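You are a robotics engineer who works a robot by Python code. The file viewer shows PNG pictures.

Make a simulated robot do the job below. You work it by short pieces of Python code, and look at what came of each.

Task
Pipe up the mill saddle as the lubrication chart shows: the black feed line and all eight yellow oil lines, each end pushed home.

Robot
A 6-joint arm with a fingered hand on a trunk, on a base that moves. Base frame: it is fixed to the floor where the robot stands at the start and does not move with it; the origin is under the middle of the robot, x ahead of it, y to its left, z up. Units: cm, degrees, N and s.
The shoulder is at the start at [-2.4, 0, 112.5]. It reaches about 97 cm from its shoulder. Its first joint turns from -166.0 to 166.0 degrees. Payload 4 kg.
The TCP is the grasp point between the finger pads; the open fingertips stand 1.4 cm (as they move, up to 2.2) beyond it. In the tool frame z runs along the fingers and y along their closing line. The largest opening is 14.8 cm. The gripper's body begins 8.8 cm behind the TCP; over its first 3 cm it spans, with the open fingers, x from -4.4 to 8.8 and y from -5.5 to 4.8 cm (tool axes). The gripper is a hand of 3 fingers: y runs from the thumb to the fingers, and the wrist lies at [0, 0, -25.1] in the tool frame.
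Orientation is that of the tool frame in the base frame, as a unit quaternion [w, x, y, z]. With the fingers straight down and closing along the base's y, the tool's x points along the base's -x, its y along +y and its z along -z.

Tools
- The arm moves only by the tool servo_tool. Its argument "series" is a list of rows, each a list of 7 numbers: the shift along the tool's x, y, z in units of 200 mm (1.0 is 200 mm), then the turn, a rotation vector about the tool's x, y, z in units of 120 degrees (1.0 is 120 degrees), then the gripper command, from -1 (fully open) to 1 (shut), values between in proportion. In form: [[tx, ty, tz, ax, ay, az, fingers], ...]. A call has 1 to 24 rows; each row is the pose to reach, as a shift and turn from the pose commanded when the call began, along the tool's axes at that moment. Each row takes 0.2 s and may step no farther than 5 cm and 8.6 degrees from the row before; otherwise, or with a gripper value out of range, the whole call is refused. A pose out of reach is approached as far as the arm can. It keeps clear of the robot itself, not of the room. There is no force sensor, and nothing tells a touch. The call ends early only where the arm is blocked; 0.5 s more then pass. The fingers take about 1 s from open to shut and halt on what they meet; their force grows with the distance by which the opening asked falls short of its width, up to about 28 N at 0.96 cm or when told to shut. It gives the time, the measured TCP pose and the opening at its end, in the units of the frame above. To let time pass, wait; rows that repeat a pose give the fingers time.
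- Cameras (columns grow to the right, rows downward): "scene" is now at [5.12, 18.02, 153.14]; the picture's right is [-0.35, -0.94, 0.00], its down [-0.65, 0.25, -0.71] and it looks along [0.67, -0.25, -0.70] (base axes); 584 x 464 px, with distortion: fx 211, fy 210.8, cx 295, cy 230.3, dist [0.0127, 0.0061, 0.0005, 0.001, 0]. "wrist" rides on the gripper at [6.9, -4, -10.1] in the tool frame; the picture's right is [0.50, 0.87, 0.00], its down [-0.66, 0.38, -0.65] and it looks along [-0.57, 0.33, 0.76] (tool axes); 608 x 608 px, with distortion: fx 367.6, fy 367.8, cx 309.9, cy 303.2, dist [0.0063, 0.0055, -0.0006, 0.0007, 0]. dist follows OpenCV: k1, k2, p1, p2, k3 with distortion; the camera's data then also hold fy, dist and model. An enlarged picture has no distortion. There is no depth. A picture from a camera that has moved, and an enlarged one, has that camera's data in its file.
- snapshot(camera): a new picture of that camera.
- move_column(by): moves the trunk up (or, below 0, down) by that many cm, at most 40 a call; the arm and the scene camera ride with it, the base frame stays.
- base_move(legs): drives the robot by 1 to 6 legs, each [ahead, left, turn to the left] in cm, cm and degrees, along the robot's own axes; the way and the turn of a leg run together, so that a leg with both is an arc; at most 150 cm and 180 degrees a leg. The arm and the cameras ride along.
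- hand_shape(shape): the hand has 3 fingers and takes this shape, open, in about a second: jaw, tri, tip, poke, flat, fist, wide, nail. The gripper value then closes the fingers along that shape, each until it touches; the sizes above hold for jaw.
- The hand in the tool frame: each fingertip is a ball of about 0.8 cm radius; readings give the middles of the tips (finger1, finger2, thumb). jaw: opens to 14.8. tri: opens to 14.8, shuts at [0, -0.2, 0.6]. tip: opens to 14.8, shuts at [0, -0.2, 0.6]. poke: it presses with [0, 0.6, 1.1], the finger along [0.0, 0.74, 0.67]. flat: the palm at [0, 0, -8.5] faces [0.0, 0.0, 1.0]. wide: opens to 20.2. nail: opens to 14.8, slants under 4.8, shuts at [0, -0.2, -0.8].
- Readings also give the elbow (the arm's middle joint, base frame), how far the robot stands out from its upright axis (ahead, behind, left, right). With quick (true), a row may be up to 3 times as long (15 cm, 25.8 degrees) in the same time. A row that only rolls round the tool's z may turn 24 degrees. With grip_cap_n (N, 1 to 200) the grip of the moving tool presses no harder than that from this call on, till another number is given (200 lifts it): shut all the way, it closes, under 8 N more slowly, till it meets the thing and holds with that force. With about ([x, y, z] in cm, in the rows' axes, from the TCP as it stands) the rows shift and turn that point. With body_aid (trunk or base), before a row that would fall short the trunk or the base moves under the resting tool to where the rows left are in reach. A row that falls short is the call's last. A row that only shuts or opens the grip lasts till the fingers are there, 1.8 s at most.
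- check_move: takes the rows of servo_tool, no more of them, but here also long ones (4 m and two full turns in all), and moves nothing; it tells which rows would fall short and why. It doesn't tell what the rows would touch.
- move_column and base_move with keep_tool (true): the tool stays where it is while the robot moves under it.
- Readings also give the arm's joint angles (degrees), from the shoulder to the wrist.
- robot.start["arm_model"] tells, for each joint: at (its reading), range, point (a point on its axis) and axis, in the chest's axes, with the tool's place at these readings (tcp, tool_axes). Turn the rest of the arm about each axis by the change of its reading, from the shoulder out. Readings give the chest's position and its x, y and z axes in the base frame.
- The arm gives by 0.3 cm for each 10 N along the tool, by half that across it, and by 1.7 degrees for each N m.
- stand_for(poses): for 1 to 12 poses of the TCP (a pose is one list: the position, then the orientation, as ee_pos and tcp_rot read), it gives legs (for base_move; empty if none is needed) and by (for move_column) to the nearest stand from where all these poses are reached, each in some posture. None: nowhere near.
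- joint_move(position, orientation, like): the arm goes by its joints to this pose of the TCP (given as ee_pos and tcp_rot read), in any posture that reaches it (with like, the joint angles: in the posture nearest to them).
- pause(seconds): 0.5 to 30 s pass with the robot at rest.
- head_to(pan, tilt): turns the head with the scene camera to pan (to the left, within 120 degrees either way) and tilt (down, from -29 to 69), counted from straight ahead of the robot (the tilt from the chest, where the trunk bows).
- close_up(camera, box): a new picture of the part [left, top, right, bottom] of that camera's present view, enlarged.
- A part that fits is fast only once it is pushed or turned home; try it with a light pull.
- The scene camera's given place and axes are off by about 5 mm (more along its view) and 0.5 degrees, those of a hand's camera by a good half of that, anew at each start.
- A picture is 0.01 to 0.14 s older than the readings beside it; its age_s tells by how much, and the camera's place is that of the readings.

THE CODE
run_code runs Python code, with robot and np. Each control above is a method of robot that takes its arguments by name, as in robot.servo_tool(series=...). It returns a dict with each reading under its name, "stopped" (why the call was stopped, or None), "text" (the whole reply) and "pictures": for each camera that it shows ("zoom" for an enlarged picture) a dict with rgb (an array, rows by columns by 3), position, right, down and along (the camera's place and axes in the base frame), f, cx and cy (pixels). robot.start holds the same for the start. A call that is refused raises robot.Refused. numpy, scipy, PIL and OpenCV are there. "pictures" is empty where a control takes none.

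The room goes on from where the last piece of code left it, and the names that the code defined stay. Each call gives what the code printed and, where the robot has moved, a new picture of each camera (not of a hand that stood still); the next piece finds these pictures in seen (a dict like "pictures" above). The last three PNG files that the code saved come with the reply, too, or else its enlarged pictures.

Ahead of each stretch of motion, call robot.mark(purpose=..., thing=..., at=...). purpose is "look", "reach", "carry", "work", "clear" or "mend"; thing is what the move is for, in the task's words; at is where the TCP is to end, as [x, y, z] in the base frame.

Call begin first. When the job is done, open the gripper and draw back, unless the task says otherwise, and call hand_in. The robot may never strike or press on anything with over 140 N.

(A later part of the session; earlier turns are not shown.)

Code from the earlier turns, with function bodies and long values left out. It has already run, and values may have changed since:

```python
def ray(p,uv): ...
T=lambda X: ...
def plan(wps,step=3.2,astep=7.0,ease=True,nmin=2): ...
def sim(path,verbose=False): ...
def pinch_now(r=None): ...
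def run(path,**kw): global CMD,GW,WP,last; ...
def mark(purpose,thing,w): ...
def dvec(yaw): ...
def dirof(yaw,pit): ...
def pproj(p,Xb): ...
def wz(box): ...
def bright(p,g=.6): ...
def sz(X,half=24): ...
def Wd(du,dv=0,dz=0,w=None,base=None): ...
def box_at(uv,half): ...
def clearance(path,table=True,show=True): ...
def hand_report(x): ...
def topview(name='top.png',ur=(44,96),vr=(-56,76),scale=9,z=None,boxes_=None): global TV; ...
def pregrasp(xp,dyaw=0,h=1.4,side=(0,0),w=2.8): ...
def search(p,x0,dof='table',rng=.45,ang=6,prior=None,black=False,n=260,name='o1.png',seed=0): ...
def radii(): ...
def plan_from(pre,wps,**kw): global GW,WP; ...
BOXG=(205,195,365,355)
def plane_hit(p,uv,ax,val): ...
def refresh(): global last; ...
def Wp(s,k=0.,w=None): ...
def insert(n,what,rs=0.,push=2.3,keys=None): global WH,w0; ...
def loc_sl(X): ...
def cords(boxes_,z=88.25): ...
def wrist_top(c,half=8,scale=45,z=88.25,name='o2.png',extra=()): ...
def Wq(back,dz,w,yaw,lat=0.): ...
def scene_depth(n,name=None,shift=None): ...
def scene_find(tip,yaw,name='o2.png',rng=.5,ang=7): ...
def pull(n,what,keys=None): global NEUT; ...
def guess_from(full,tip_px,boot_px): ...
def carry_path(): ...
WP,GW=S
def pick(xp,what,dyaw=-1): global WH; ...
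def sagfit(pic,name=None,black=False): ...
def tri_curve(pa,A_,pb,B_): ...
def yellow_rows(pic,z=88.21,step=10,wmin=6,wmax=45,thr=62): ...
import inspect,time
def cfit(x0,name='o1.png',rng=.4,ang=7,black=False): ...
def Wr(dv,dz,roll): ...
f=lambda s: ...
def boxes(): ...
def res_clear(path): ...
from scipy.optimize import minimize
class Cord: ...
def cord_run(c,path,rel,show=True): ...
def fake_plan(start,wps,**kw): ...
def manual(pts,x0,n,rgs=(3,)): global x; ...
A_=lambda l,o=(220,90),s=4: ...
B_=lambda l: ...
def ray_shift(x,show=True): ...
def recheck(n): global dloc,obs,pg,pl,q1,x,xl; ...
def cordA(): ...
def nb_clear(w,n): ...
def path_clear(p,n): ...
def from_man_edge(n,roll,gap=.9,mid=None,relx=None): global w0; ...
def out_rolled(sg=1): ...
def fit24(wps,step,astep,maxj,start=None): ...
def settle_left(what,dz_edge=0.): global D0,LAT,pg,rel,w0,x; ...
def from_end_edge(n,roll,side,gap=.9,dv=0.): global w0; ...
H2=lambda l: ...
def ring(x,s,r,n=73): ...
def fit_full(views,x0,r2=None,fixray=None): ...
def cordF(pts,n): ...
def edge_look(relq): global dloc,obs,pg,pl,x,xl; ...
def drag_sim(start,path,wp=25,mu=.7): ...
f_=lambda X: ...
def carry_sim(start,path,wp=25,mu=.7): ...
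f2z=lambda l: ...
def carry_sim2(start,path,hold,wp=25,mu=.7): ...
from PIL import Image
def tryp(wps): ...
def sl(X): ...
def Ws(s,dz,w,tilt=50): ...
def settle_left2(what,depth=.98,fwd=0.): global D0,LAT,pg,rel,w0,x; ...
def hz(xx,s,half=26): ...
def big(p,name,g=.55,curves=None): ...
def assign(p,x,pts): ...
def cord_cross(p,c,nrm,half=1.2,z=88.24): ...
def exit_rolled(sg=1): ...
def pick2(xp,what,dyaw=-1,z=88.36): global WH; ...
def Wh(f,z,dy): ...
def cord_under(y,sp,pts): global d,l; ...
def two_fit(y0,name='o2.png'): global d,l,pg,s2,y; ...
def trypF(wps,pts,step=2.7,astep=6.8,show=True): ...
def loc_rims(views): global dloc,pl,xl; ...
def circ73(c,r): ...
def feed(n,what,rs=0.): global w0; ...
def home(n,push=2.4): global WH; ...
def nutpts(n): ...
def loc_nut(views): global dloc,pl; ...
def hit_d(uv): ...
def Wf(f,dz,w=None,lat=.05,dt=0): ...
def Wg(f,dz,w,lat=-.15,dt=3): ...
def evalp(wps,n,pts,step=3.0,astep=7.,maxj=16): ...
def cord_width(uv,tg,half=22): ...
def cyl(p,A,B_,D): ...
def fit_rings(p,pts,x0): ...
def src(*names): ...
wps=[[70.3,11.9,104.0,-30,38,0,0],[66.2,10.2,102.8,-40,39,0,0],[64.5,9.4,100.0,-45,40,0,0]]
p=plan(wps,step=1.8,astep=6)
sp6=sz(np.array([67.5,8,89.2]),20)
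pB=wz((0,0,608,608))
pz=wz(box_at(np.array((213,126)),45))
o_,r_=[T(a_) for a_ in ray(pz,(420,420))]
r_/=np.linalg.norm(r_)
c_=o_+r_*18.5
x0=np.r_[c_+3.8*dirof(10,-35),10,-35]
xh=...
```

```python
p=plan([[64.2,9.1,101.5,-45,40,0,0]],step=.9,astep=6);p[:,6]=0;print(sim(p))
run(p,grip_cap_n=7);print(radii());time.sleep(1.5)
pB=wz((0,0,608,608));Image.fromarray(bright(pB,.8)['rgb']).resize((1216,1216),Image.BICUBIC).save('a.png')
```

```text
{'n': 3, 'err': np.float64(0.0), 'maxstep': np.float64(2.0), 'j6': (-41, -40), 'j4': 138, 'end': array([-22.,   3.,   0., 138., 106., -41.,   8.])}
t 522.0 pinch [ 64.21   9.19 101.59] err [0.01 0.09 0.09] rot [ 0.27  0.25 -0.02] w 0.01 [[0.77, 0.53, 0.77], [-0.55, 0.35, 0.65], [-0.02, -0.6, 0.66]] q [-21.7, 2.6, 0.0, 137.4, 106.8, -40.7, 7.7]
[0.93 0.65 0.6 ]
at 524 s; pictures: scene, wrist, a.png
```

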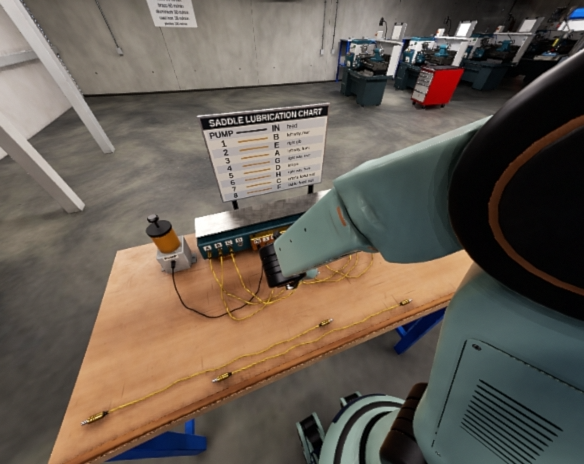

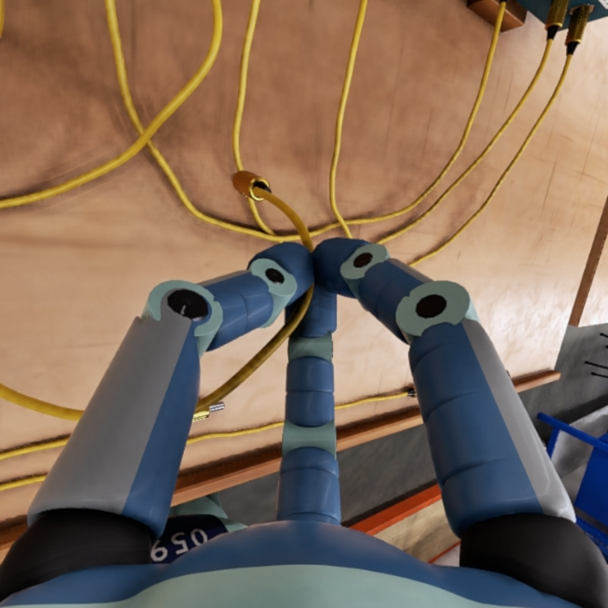

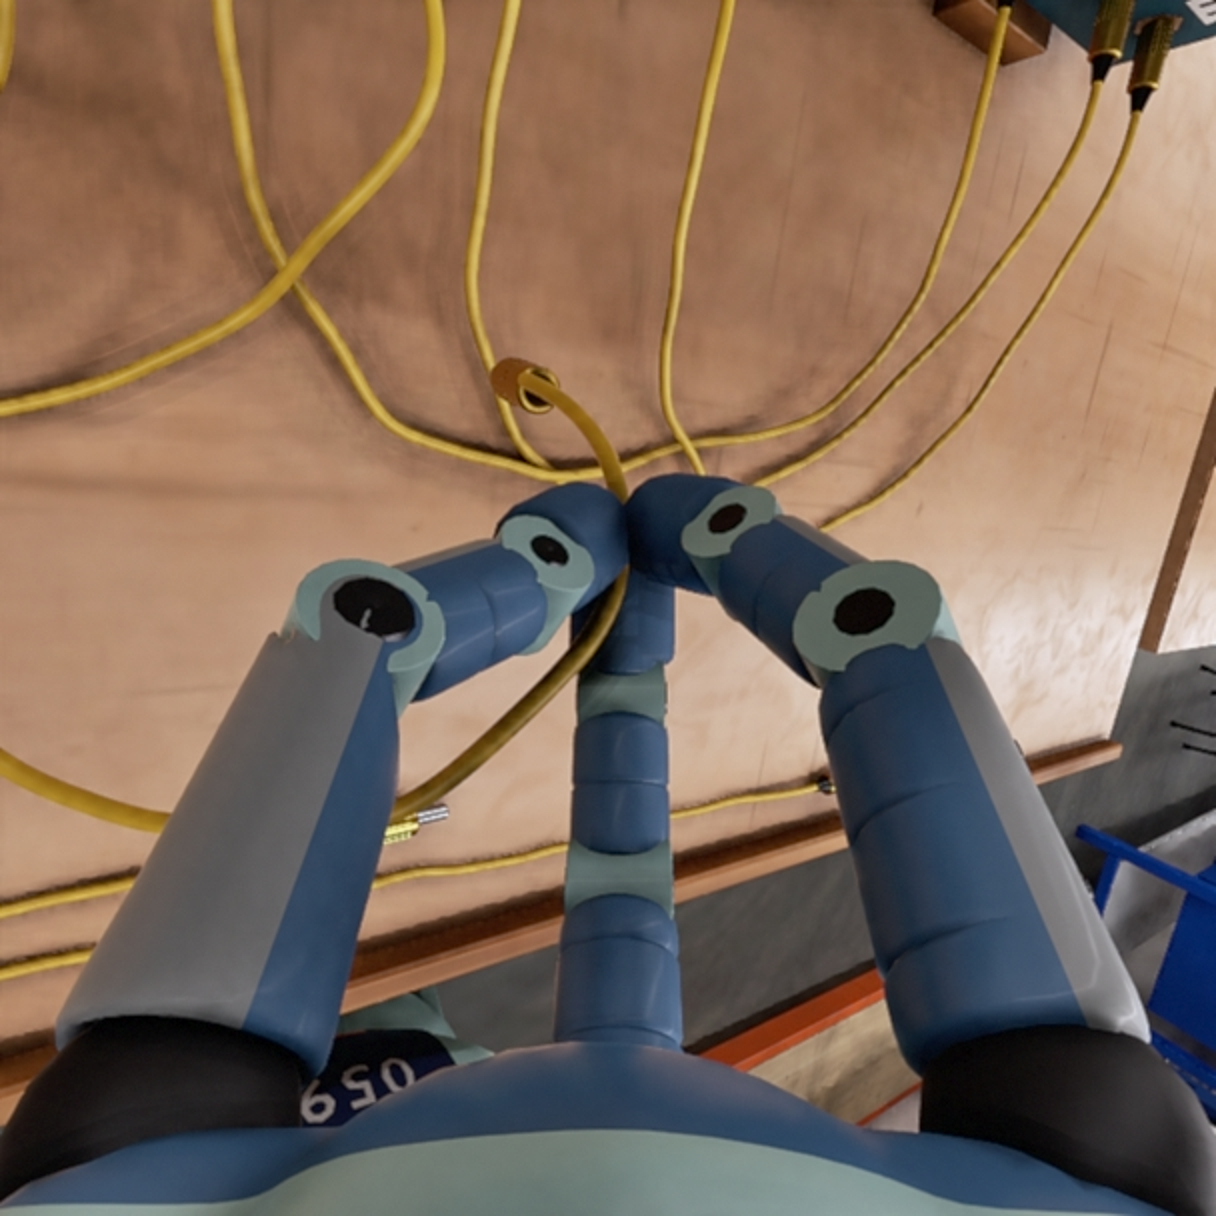

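```python
pz=wz(box_at(np.array((262,192)),26));big(pz,'o1.png',.6)
print('c2',[plane_hit(pB,q,2,88.24)[:2].round(1).tolist() for q in H2([(315,310),(350,365),(385,418),(430,441),(480,457),(530,470),(640,458),(700,440)])])
print('c4',[plane_hit(pB,q,2,88.24)[:2].round(1).tolist() for q in H2([(472,280),(483,340),(510,425),(535,458)])])
```

```text
c2 [[69.3, 11.1], [67.9, 10.0], [66.4, 8.9], [65.8, 7.3], [65.4, 5.4], [65.1, 3.4], [65.9, -1.5], [66.9, -4.6]]
c4 [[71.1, 6.2], [69.3, 5.6], [66.6, 4.4], [65.5, 3.2]]
at 526 s; pictures: o1.png
```

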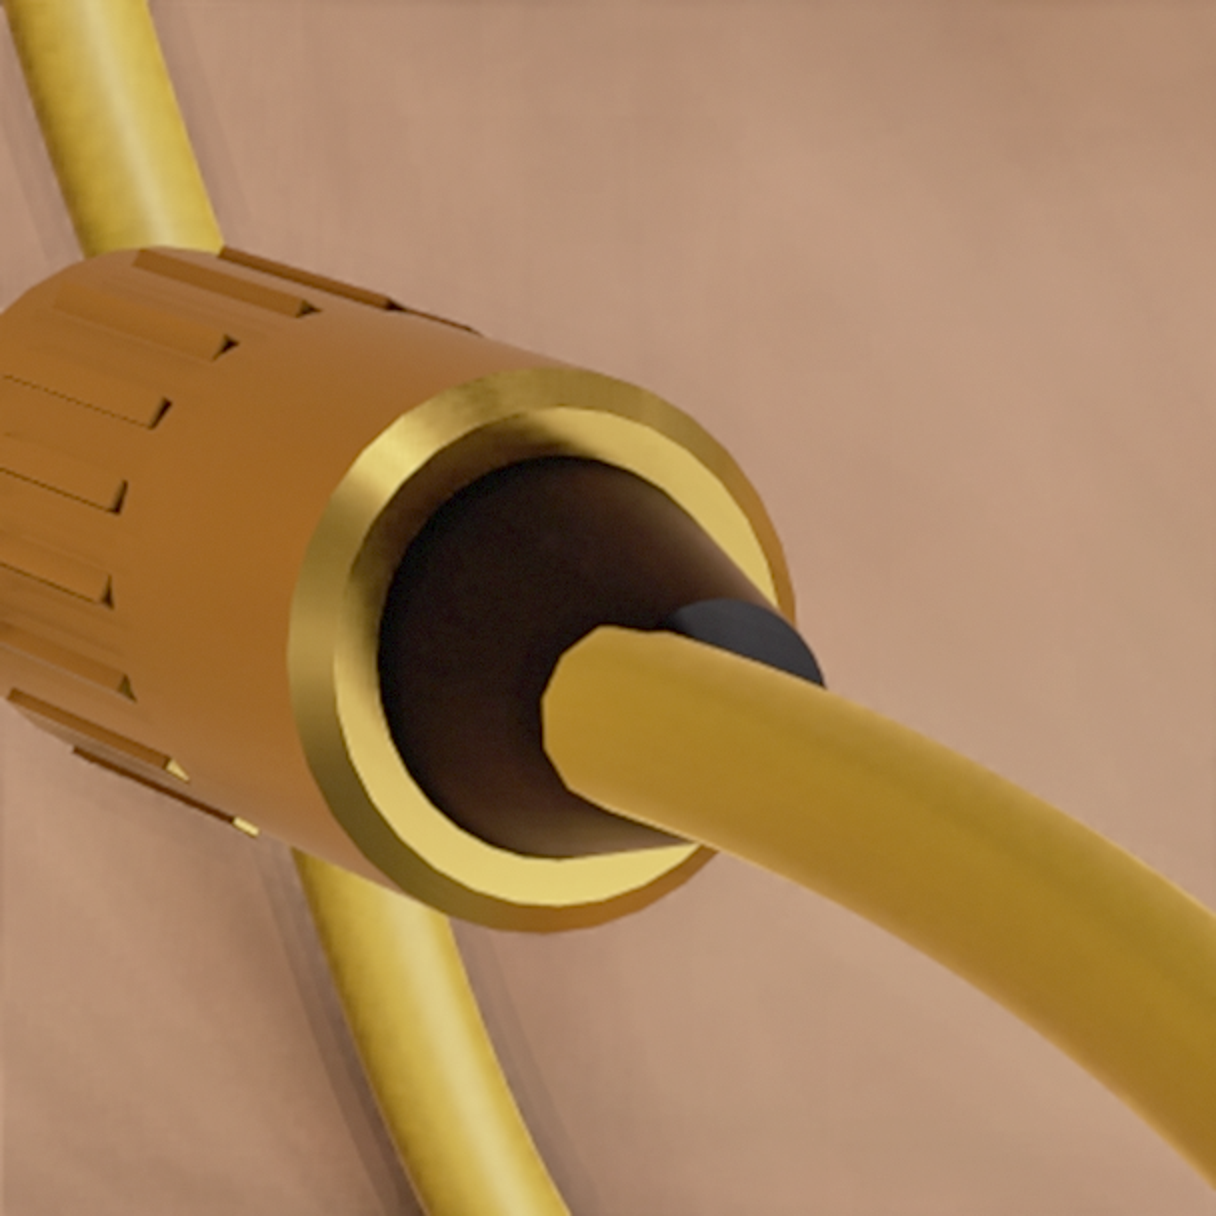

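```python
o_,r_=[T(a_) for a_ in ray(pz,(270,325))];r_/=np.linalg.norm(r_);c_=o_+r_*18.5;x0=np.r_[c_+3.8*dirof(-30,-70),-30,-70]
xh=fit_rings(pz,dict(ch1=[(560,367),(450,388),(360,455),(305,560),(288,670),(310,780),(370,870),(450,918),(540,933),(640,912),(680,400),(750,480),(790,580)],
 ch2=[(570,407),(480,425),(395,490),(345,580),(333,670),(355,770),(420,860),(500,900),(570,905)],front=[(150,247),(80,262),(0,318)]),x0);print(xh[:3]-pinch_now(), xh[:3]-4.77*dirof(*xh[3:]))
```

```text
[ 68.24   7.17  91.   -18.46 -82.84] 0.64
[  4.034  -2.022 -10.588] [67.676  7.358 95.737]
at 526 s; pictures: none, as the robot has not moved
```

```python
def elast(Lc,lam,th0,zp=None,N=16,init=None):
    ds=Lc/N
    def geo(t):
        x=np.r_[0,np.cumsum(ds*np.cos(t[:N]))];z=np.r_[0,np.cumsum(-ds*np.sin(t[:N]))];return x,z
    def E(t):
        x,z=geo(t);tt=np.r_[th0,t];w=np.r_[.5,np.ones(N-1),.5]
        e=.5*lam**2*np.sum(np.diff(tt)**2/(ds*w))+(z[-1]-2.3*np.sin(t[N]))+.012*ds*z.sum()
        if zp is not None: e+=30*min(0,zp+z[-1]-4.77*np.sin(t[N])-.29*np.cos(t[N]))**2
        return e
    s=minimize(E,np.linspace(th0,1.3,N+1) if init is None else init);t=s.x;x,z=geo(t)
    return x[-1]+4.77*np.cos(t[N]),z[-1]-4.77*np.sin(t[N]),np.degrees(t[N]),t
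for Lc in(7.2,7.6,8.):
    for lam in(2.6,3,3.4): print(Lc,lam,np.round(elast(Lc,lam,np.radians(13))[:3],2))
t_=None
for zp,tl in((10.6,40),(10.4,40),(10,40),(9.5,41),(9,41),(8,42),(7,43),(6,44),(5,45),(4,46),(3,47),(2,48)):
    X_,Z_,a_,t_=elast(7.6,3.,np.radians(53-tl),zp,init=t_);print(zp,round(X_,2),round(a_))
```

```text
7.2 2.6 [  3.38 -10.86  84.9 ]
7.2 3 [  3.99 -10.66  82.07]
7.2 3.4 [  4.61 -10.44  78.85]
7.6 2.6 [  3.34 -11.27  85.65]
7.6 3 [  3.94 -11.08  83.09]
7.6 3.4 [  4.55 -10.86  80.13]
8.0 2.6 [  3.31 -11.68  86.29]
8.0 3 [  3.9  -11.49  83.98]
8.0 3.4 [  4.5  -11.28  81.27]
10.6 5.46 74
10.4 5.96 71
10 6.81 65
9.5 7.63 59
9 8.34 53
8 9.43 44
7 10.25 35
6 10.89 28
5 11.38 20
4 11.75 14
3 12.01 7
2 12.17 1
at 526 s; pictures: none, as the robot has not moved
```

```python
N_=np.array([68.3,7.1])
def Wlay(z,X,hd,yaw,tl): return [*(N_-X*dvec(hd)[:2]),z,yaw,tl,0,0]
wps=[Wlay(99.2,4.5,-27,-45,40),Wlay(98.3,4.9,-28,-46,40),Wlay(97.5,6.5,-33,-48,41),Wlay(96,8.6,-37,-50,42),Wlay(94,10.3,-40,-52,44)]
p=plan(wps,step=1.2,astep=6);p[:,6]=0;print(sim(p));print(p.round(1))
run(p,grip_cap_n=7);print(radii());time.sleep(.5)
pB=wz((0,0,608,608));Image.fromarray(bright(pB,.8)['rgb']).resize((1216,1216),Image.BICUBIC).save('a.png')
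```

```text
{'n': 11, 'err': np.float64(0.0), 'maxstep': np.float64(3.3), 'j6': (-49, -40), 'j4': 140, 'end': array([-35.,  18.,   0., 139., 101., -49.,  38.])}
[[ 64.2   9.1 101.1 -45.   40.    0.    0. ]
 [ 64.3   9.1 100.1 -45.   40.    0.    0. ]
 [ 64.3   9.2  99.  -45.1  40.    0.    0. ]
 [ 63.8   9.6  98.1 -46.4  40.1   0.    0. ]
 [ 63.1  10.3  97.7 -47.6  40.7   0.    0. ]
 [ 62.5  11.1  97.2 -48.5  41.3   0.    0. ]
 [ 61.9  11.8  96.5 -49.4  41.6   0.    0. ]
 [ 61.3  12.4  95.8 -50.2  42.1   0.    0. ]
 [ 60.9  13.   95.  -51.   42.9   0.    0. ]
 [ 60.5  13.6  94.3 -51.8  43.7   0.    0. ]
 [ 60.4  13.7  94.  -52.   44.    0.    0. ]]
t 529.6 pinch [60.49 13.68 93.92] err [ 0.08 -0.04 -0.08] rot [ 0.08 -0.16 -0.21] w 0.01 [[0.77, 0.53, 0.77], [-0.55, 0.35, 0.65], [-0.02, -0.6, 0.66]] q [-34.7, 18.2, 0.0, 139.1, 101.0, -49.3, 38.1]
[0.93 0.65 0.6 ]
at 530 s; pictures: scene, wrist, a.png
```

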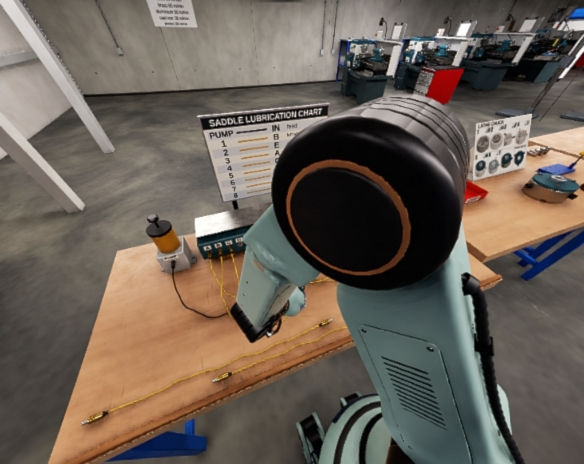

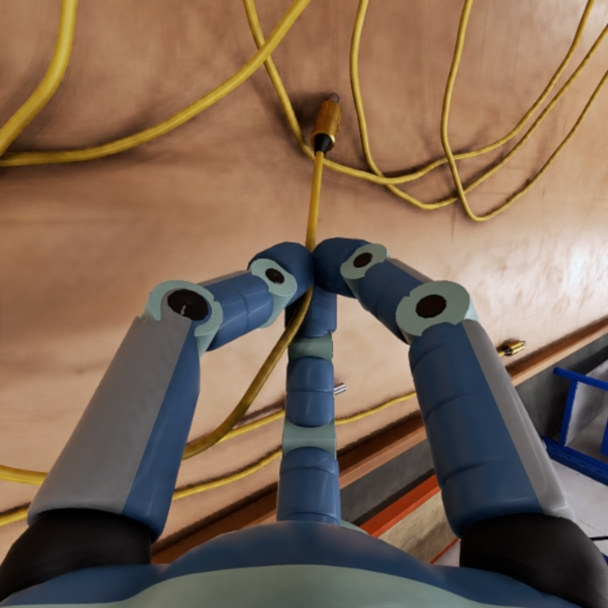

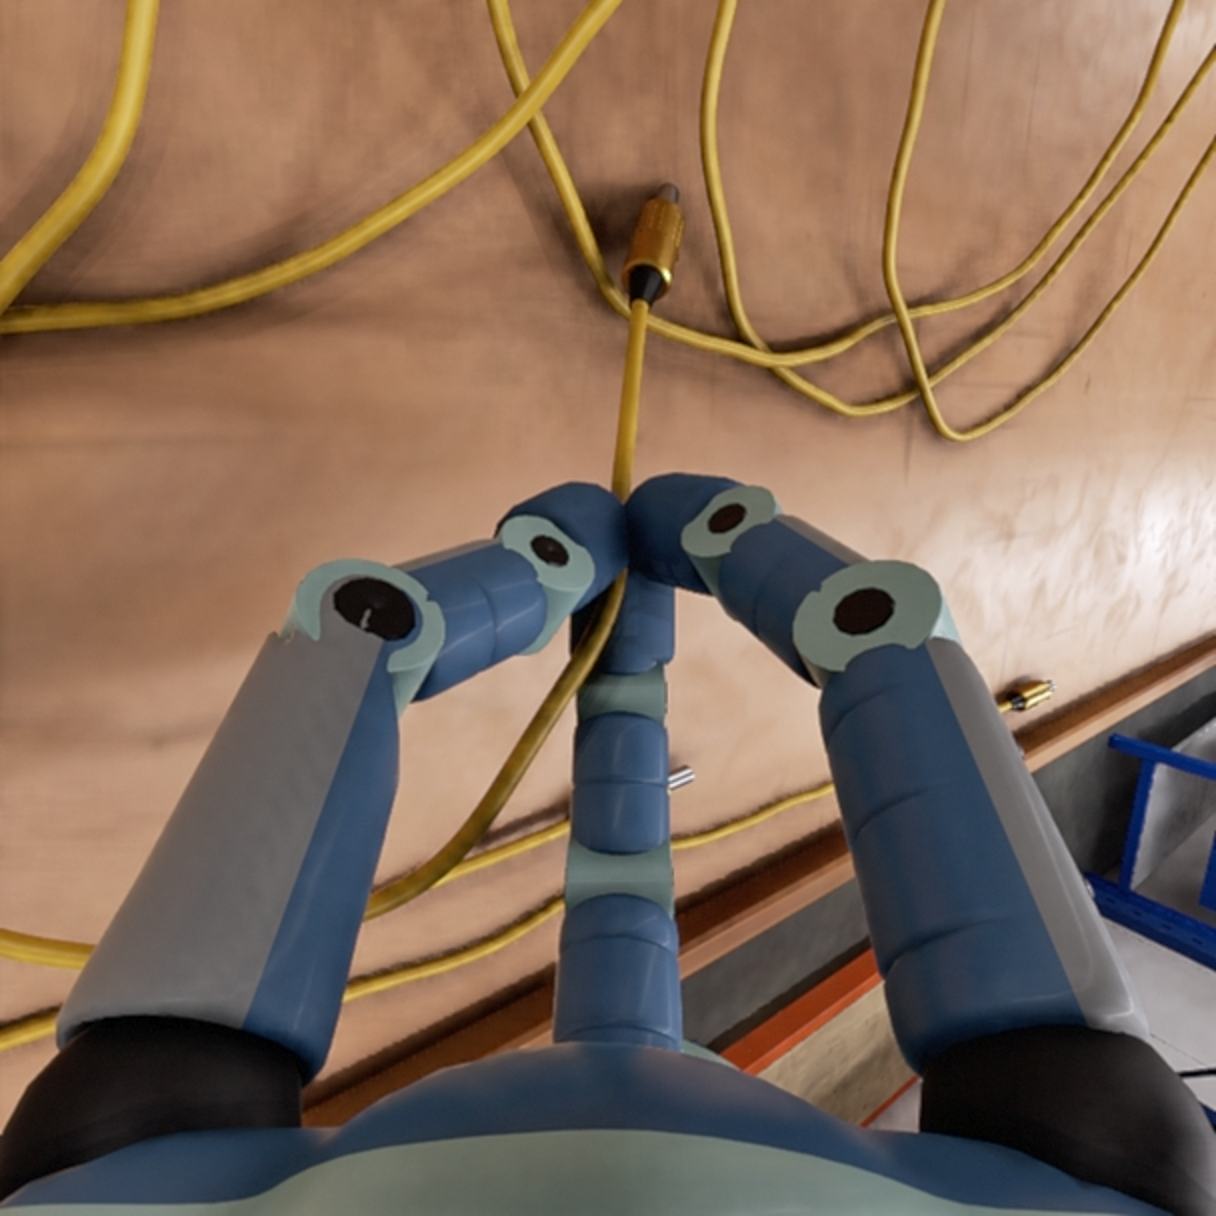

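```python
pz=wz(box_at(np.array((325,128)),42));big(pz,'o1.png',.6)
X0=plane_hit(pB,(334,95),2,88.27);print(X0)
xh=search(pz,np.r_[X0,-41,-30.],'free',rng=.25,ang=8,name='o2.png',n=500)
```

```text
[69.256  6.697 88.27 ]
plug [ 69.26   6.58  88.14 -39.04 -26.46] score 1.01 1.05 res 0.57
at 530 s; pictures: o1.png, o2.png
```

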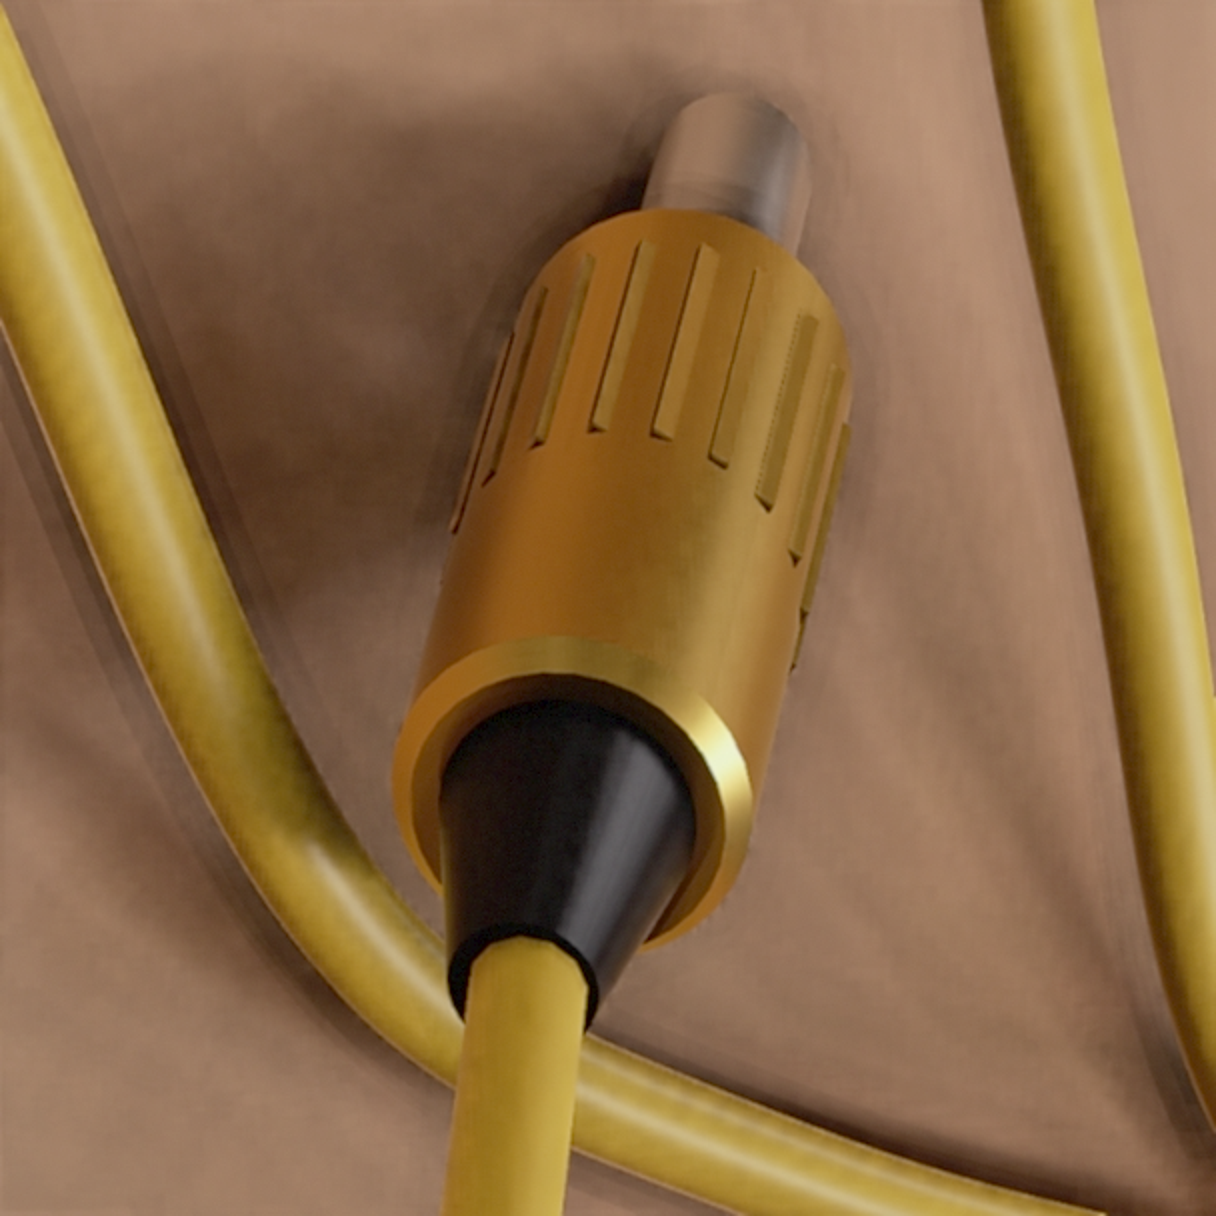

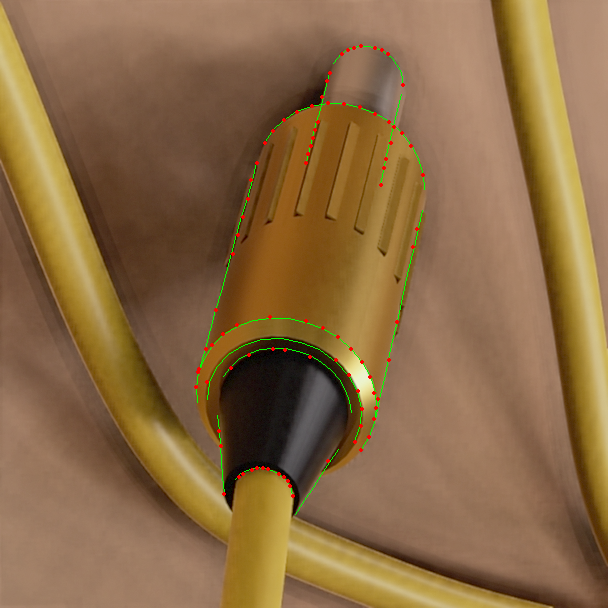

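```python
y=np.r_[plane_hit(pz,pproj(pz,xh[:3])[0],2,88.26),xh[3:]];d=dvec(y[3]);l=np.array([-d[1],d[0],0]);print(y.round(2))
c2=np.array([plane_hit(pz,q,2,88.21) for q in H2([(60,300),(165,560),(250,770),(330,905),(420,1010),(520,1072),(640,1115),(800,1175)])])
print([sl(X).tolist() for X in c2]);print(c2[:,:2].round(2).tolist());print('pinch',sl(pinch_now()))
```

```text
[ 69.23   6.68  88.26 -39.04 -26.46]
[[2.57, 1.82, 88.21], [2.92, 0.99, 88.21], [3.21, 0.29, 88.21], [3.33, -0.26, 88.21], [3.33, -0.79, 88.21], [3.18, -1.29, 88.21], [2.9, -1.83, 88.21], [2.53, -2.59, 88.21]]
[[68.38, 9.72], [67.59, 9.29], [66.92, 8.93], [66.48, 8.58], [66.14, 8.16], [65.95, 7.68], [65.82, 7.09], [65.63, 6.26]]
pinch [11.2  -0.07 93.92]
at 530 s; pictures: none, as the robot has not moved
```

```python
def pd2(q,poly):
    a,b=poly[:-1,:2],poly[1:,:2];t=np.clip(((q[:2]-a)*(b-a)).sum(1)/((b-a)**2).sum(1),0,1);return np.linalg.norm(a+t[:,None]*(b-a)-q[:2],axis=1).min()
for hd in(-42,-39,-35,-32):
  for bk in(.5,.7,.9):
    n_=y[:3]-bk*d;dd=dvec(hd);ll=np.array([-dd[1],dd[0],0]);ss=np.arange(1,4,.02);sx=ss[np.argmin([pd2(n_-s*dd,c2) for s in ss])]
    print(hd,bk,'cross',sx.round(2),[round(pd2(n_-3.35*dd+k*ll,c2),2) for k in(1.7,1.4,-1.4,-1.7)],sim([np.r_[(n_-3.25*dd)[:2],88.5,hd,48,0,1]])['j4'])
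```

```text
-42 0.5 cross 2.74 [np.float64(1.11), np.float64(1.01), np.float64(0.69), np.float64(0.79)] 138
-42 0.7 cross 2.54 [np.float64(1.3), np.float64(1.2), np.float64(0.88), np.float64(0.98)] 139
-42 0.9 cross 2.34 [np.float64(1.48), np.float64(1.38), np.float64(1.07), np.float64(1.17)] 139
-39 0.5 cross 2.78 [np.float64(1.13), np.float64(1.02), np.float64(0.67), np.float64(0.78)] 140
-39 0.7 cross 2.58 [np.float64(1.32), np.float64(1.2), np.float64(0.87), np.float64(0.96)] 140
-39 0.9 cross 2.38 [np.float64(1.5), np.float64(1.38), np.float64(1.06), np.float64(1.15)] 141
-35 0.5 cross 2.82 [np.float64(1.14), np.float64(1.01), np.float64(0.66), np.float64(0.78)] 142
-35 0.7 cross 2.62 [np.float64(1.33), np.float64(1.19), np.float64(0.84), np.float64(0.95)] 143
-35 0.9 cross 2.42 [np.float64(1.51), np.float64(1.38), np.float64(1.02), np.float64(1.13)] 143
-32 0.5 cross 2.84 [np.float64(1.14), np.float64(0.99), np.float64(0.65), np.float64(0.76)] 144
-32 0.7 cross 2.64 [np.float64(1.32), np.float64(1.17), np.float64(0.83), np.float64(0.94)] 144
-32 0.9 cross 2.44 [np.float64(1.51), np.float64(1.36), np.float64(1.01), np.float64(1.11)] 144
at 530 s; pictures: none, as the robot has not moved
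```

```python
w0=np.r_[WP,0];rows=[Wd(*(-.45*d+[0,0,-.05])),Wd(*(-1.0*d+[0,0,-.15]))]
run(rows,grip_cap_n=7);time.sleep(.3)
pz=hz(xh-np.r_[.75*d,0,0],2.4,46);xh=search(pz,xh-np.r_[.75*d,0,0],'free',rng=.3,ang=6,name='o2.png',n=500)
y1=np.r_[plane_hit(pz,pproj(pz,xh[:3])[0],2,88.26),xh[3:]];print(y1.round(2),sl(y1[:3]))
```

```text
t 530.3 pinch [59.67 14.32 93.72] err [ 0.04 -0.03 -0.13] rot [ 0.15 -0.14 -0.09] w 0.01 [[0.77, 0.53, 0.77], [-0.55, 0.35, 0.65], [-0.02, -0.6, 0.66]] q [-36.4, 18.2, 0.0, 139.9, 101.8, -49.8, 39.2]
plug [ 68.64   7.27  88.15 -37.12 -26.01] score 1.04 1.04 res 0.72
[ 68.6    7.37  88.26 -37.12 -26.01] [ 0.92  0.14 88.26]
at 530 s; pictures: scene, wrist, o2.png
```

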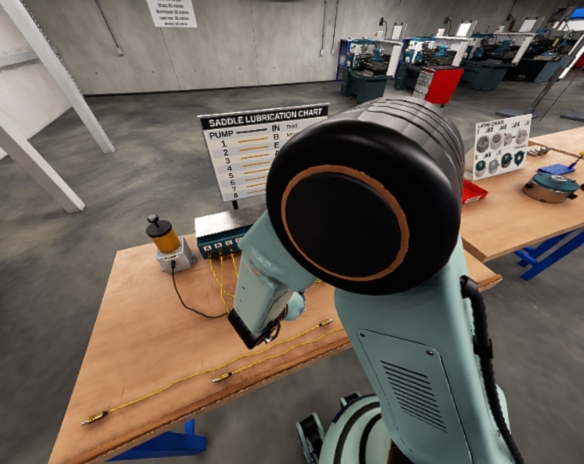

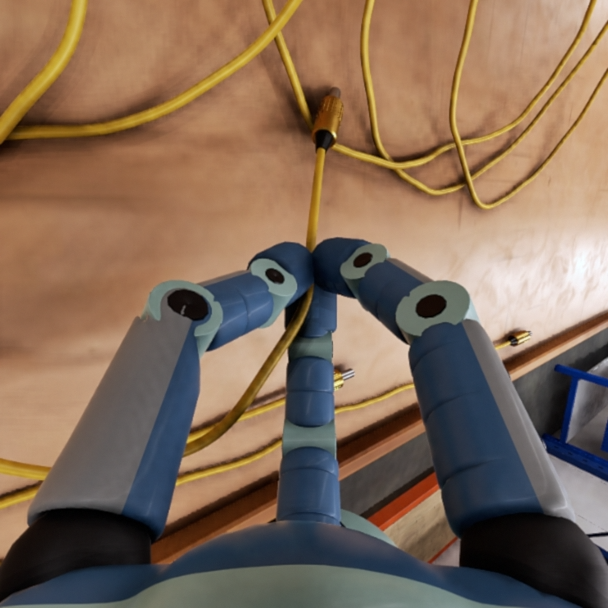

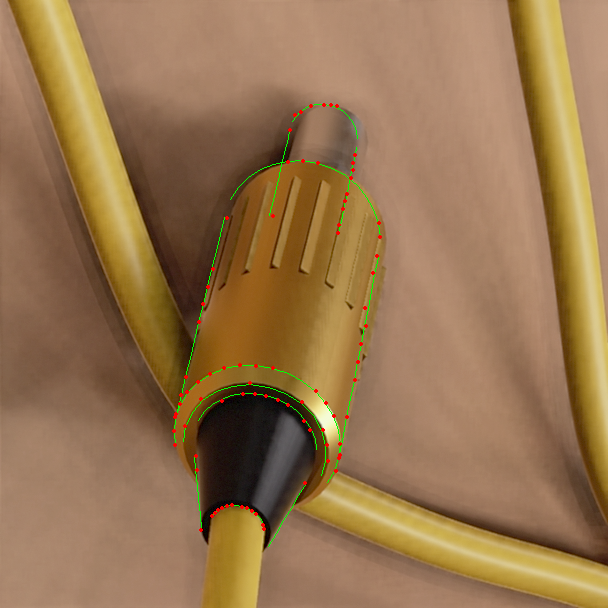

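```python
N_=np.array([68.62,7.3])
wps=[Wlay(92.5,11.75,-38.5,-52,45),Wlay(91,12.15,-38.5,-50,47),Wlay(89.2,12.3,-38.5,-48,50)]
p=plan(wps,step=1.4,astep=6);p[:,6]=0;print(sim(p));clearance(p)
run(p,grip_cap_n=7);print(radii());time.sleep(.4)
pB=wz((0,0,608,608));Image.fromarray(bright(pB,.8)['rgb']).resize((1216,1216),Image.BICUBIC).save('a.png');topview('top.png',ur=(44,92),vr=(-10,50),scale=18,z=88.2)
```

```text
{'n': 5, 'err': np.float64(0.0), 'maxstep': np.float64(5.5), 'j6': (-55, -50), 'j4': 141, 'end': array([-40.,  30.,   0., 141.,  90., -55.,  56.])}
clear {'table': (0.48, 'f2', 4)}
t 531.7 pinch [58.91 14.94 89.08] err [-0.08 -0.02 -0.12] rot [-0.1   0.05  0.  ] w 0.01 [[0.77, 0.53, 0.77], [-0.55, 0.35, 0.65], [-0.02, -0.6, 0.66]] q [-40.5, 30.1, 0.0, 141.2, 90.5, -54.9, 56.1]
[0.93 0.65 0.6 ]
at 532 s; pictures: scene, wrist, a.png, top.png
```

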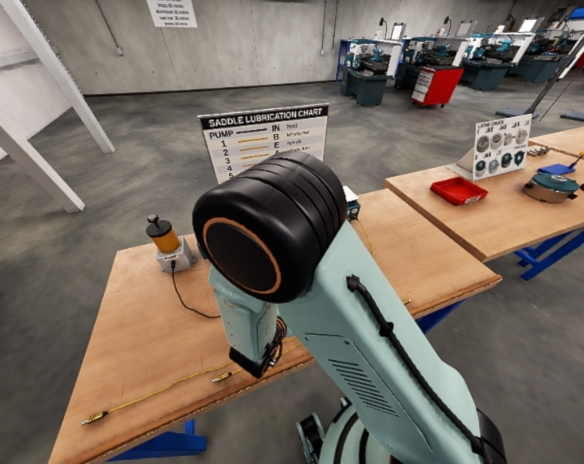

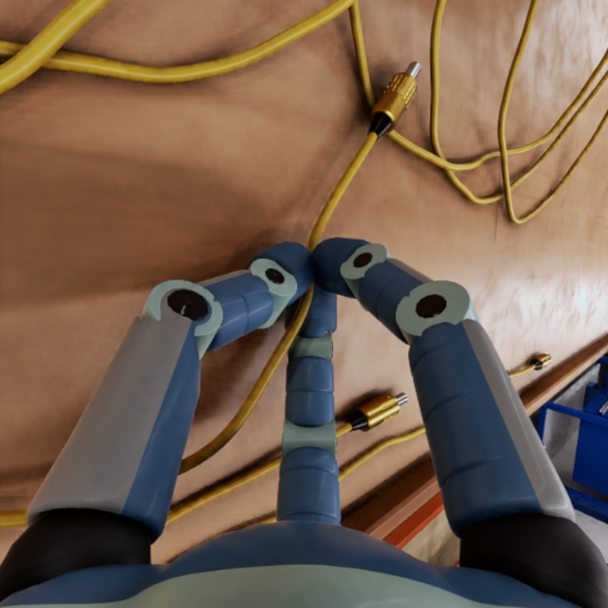

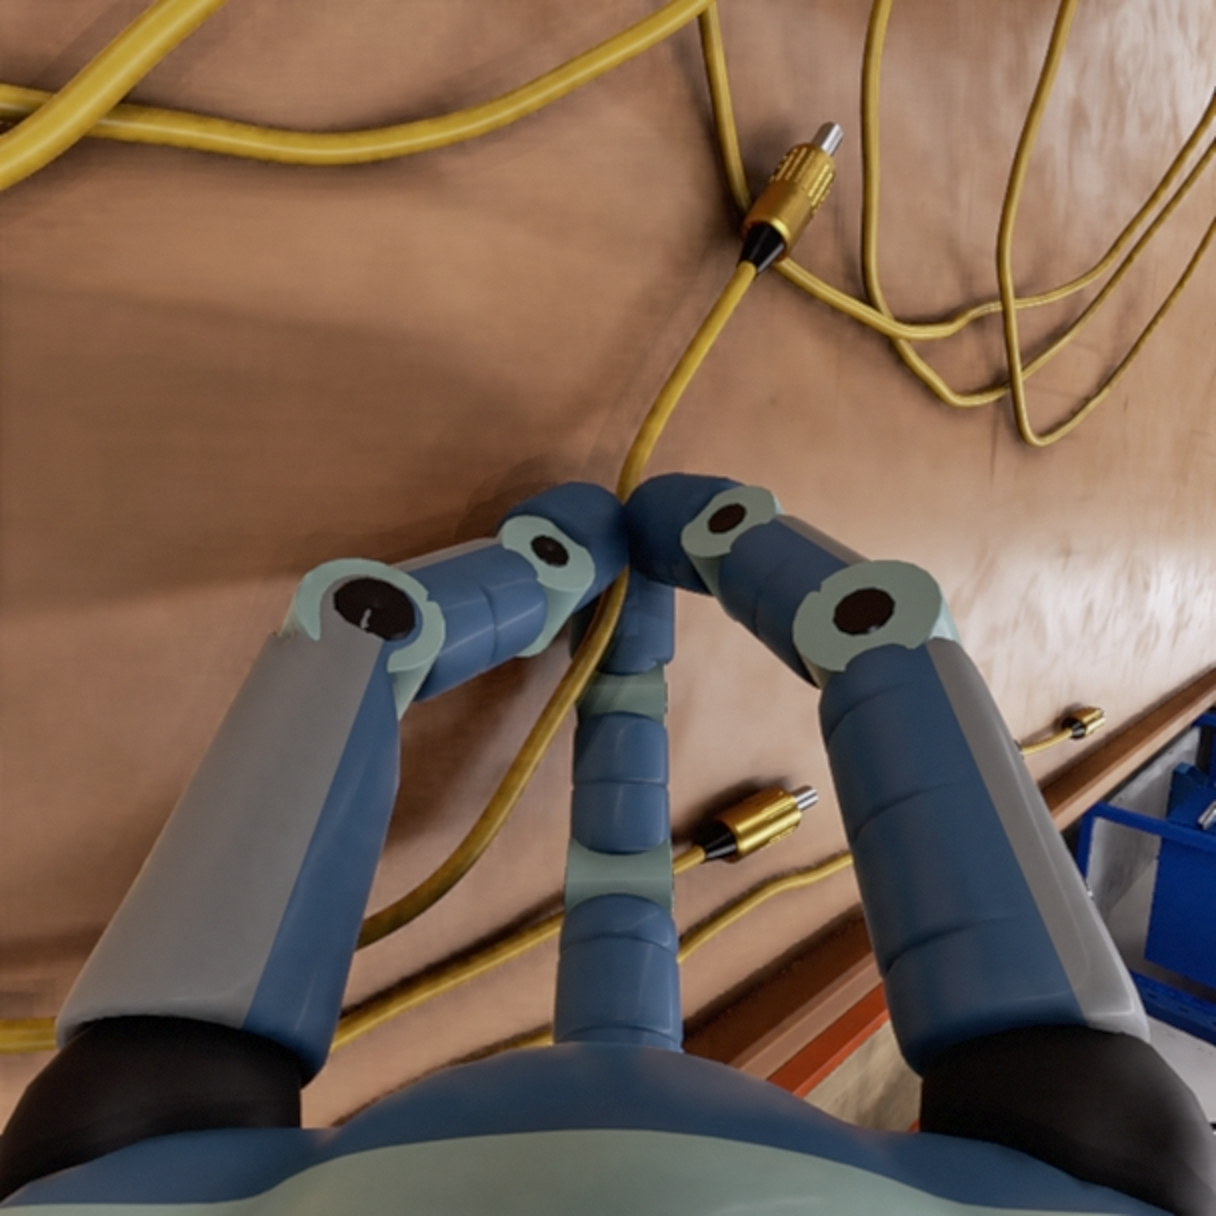

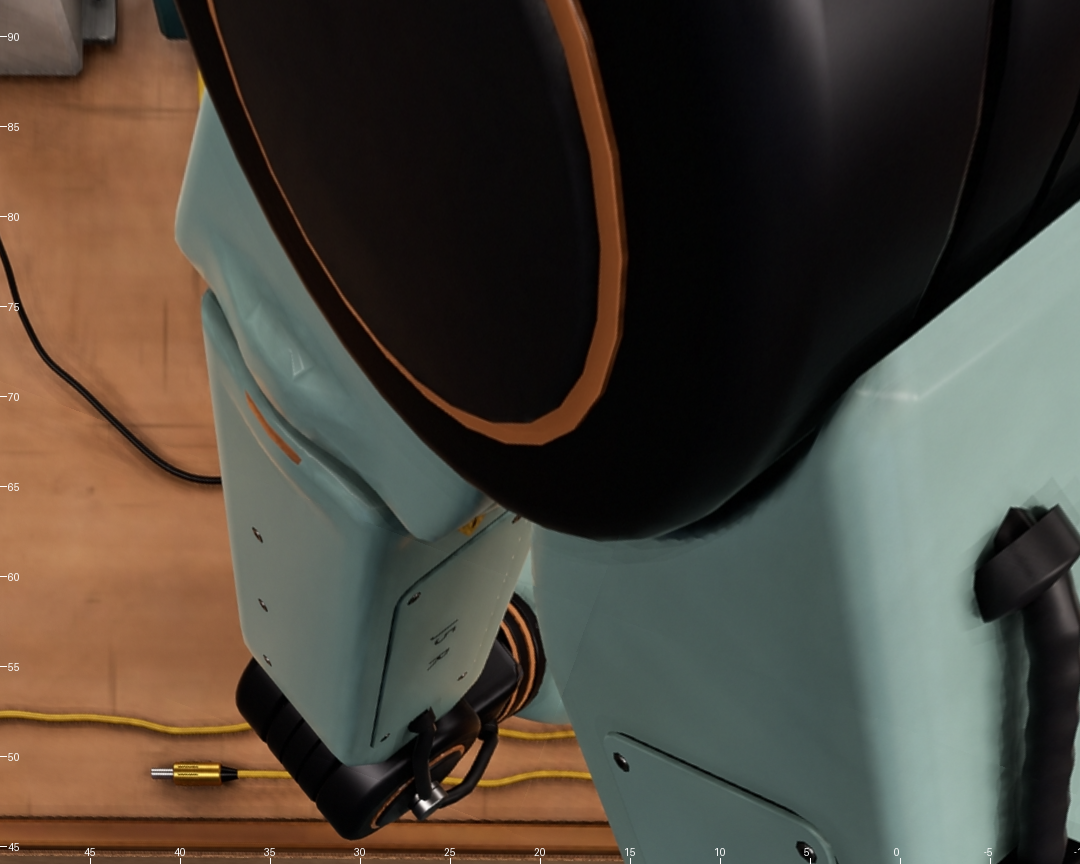

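```python
pz=wz(box_at(np.array((394,102)),50));big(pz,'o1.png',.6)
X0=plane_hit(pB,(416,65),2,88.9);print(X0)
xh=search(pz,np.r_[X0,-40,-3.],'free',rng=.4,ang=10,name='o2.png',n=700)
```

```text
[69.02   6.884 88.9  ]
plug [ 68.97   6.88  88.89 -40.23  -0.93] score 1.2 1.26 res 0.57
at 532 s; pictures: o1.png, o2.png
```

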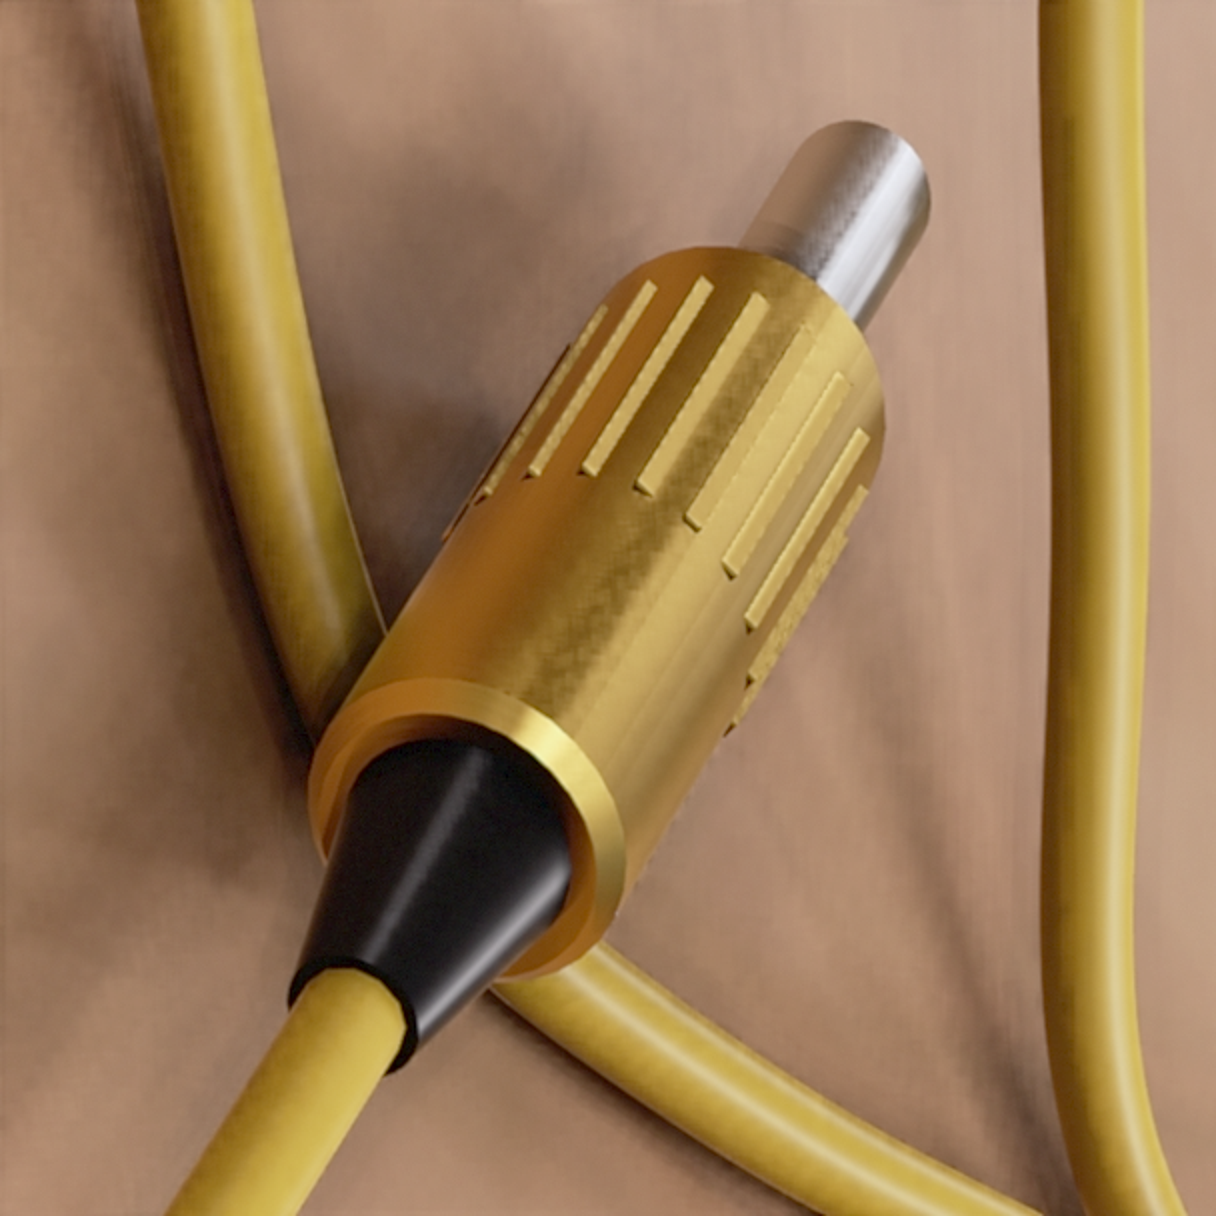

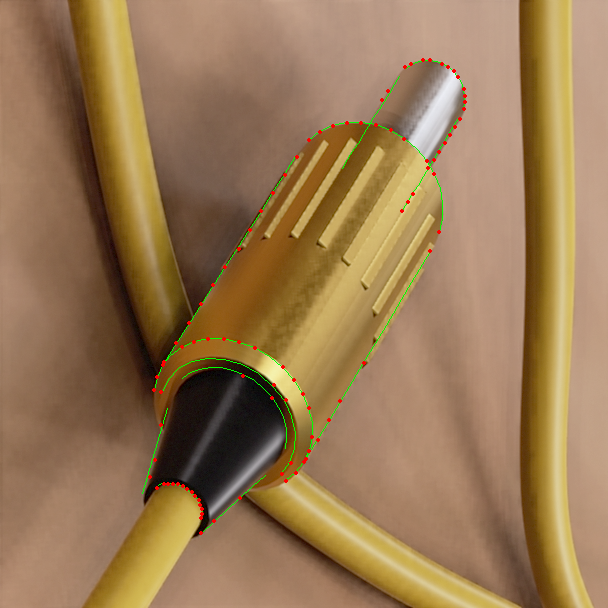

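```python
y=xh.copy();d=dvec(y[3]);l=np.array([-d[1],d[0],0])
c2=np.array([plane_hit(pz,q,2,88.21) for q in H2([(195,10),(235,230),(285,480),(335,650),(560,975),(680,1065),(820,1150),(930,1205)])]);print([sl(X)[:2].tolist() for X in c2])
TILT=47.;APIN=3.35;hov=pregrasp(y,dyaw=-1,h=1.7,w=2.2)
w0=np.r_[WP,0];pre=np.array([Wd(0,0,-.25,w=.5),Wd(0,0,-.25,w=1.6)]);a=Wd(*(.9*d+[0,0,.7]),w=2.2);a[3]=-46
p=plan_from(pre,[a,hov],step=2.2,astep=6);print(sim(p));clearance(p);print(p.round(1))
mark('mend','yellow line 7-C: let the cord go and reach for the plug',hov);run(p,grip_cap_n=5);time.sleep(.4)
pg=wz(BOXG);x=search(pg,y,'free',rng=.5,ang=10,name='o1.png',n=700);hand_report(x)
pB=wz((0,0,608,608));Image.fromarray(bright(pB,.8)['rgb']).resize((1216,1216),Image.BICUBIC).save('a.png')
```

```text
[[2.17, 2.39], [2.51, 1.77], [2.88, 1.03], [3.07, 0.45], [2.81, -1.25], [2.42, -2.03], [1.88, -2.94], [1.39, -3.67]]
{'n': 9, 'err': np.float64(0.0), 'maxstep': np.float64(4.8), 'j6': (-55, -46), 'j4': 143, 'end': array([-22.,  25.,   0., 139.,  71., -46.,  48.])}
clear {'table': (0.19, 'f2', 1)}
[[ 59.   15.   89.  -48.   50.    0.    0.5]
 [ 59.   15.   89.  -48.   50.    0.    1.6]
 [ 59.2  14.7  89.4 -47.1  50.    0.    1.9]
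 [ 60.3  13.9  90.  -45.1  50.    0.    2.2]
 [ 61.8  12.7  90.2 -43.4  49.6   0.    2.2]
 [ 63.3  11.5  90.3 -42.2  48.9   0.    2.2]
 [ 64.7  10.3  90.3 -41.5  48.    0.    2.2]
 [ 66.    9.4  90.3 -41.2  47.3   0.    2.2]
 [ 66.4   9.   90.3 -41.2  47.    0.    2.2]]
t 534.4 pinch [66.42  9.   90.31] err [ 0.01 -0.05 -0.02] rot [-0.09  0.05  0.02] w 2.32 [[1.64, 0.9, 0.49], [-1.61, 0.91, 0.59], [0.0, -1.95, 0.72]] q [-21.9, 25.3, 0.0, 139.5, 70.9, -46.4, 48.0]
plug [ 68.97   6.77  88.91 -27.93  -4.85] score 0.94 1.0 res 0.54
f1 [1.79 0.46 3.31] | f2 [ 3.77 -0.76  1.03] | th [2.94 2.42 0.92] rel tilt 52.0 rel yaw 13.2
at 534 s; pictures: scene, wrist, o1.png, a.png
```

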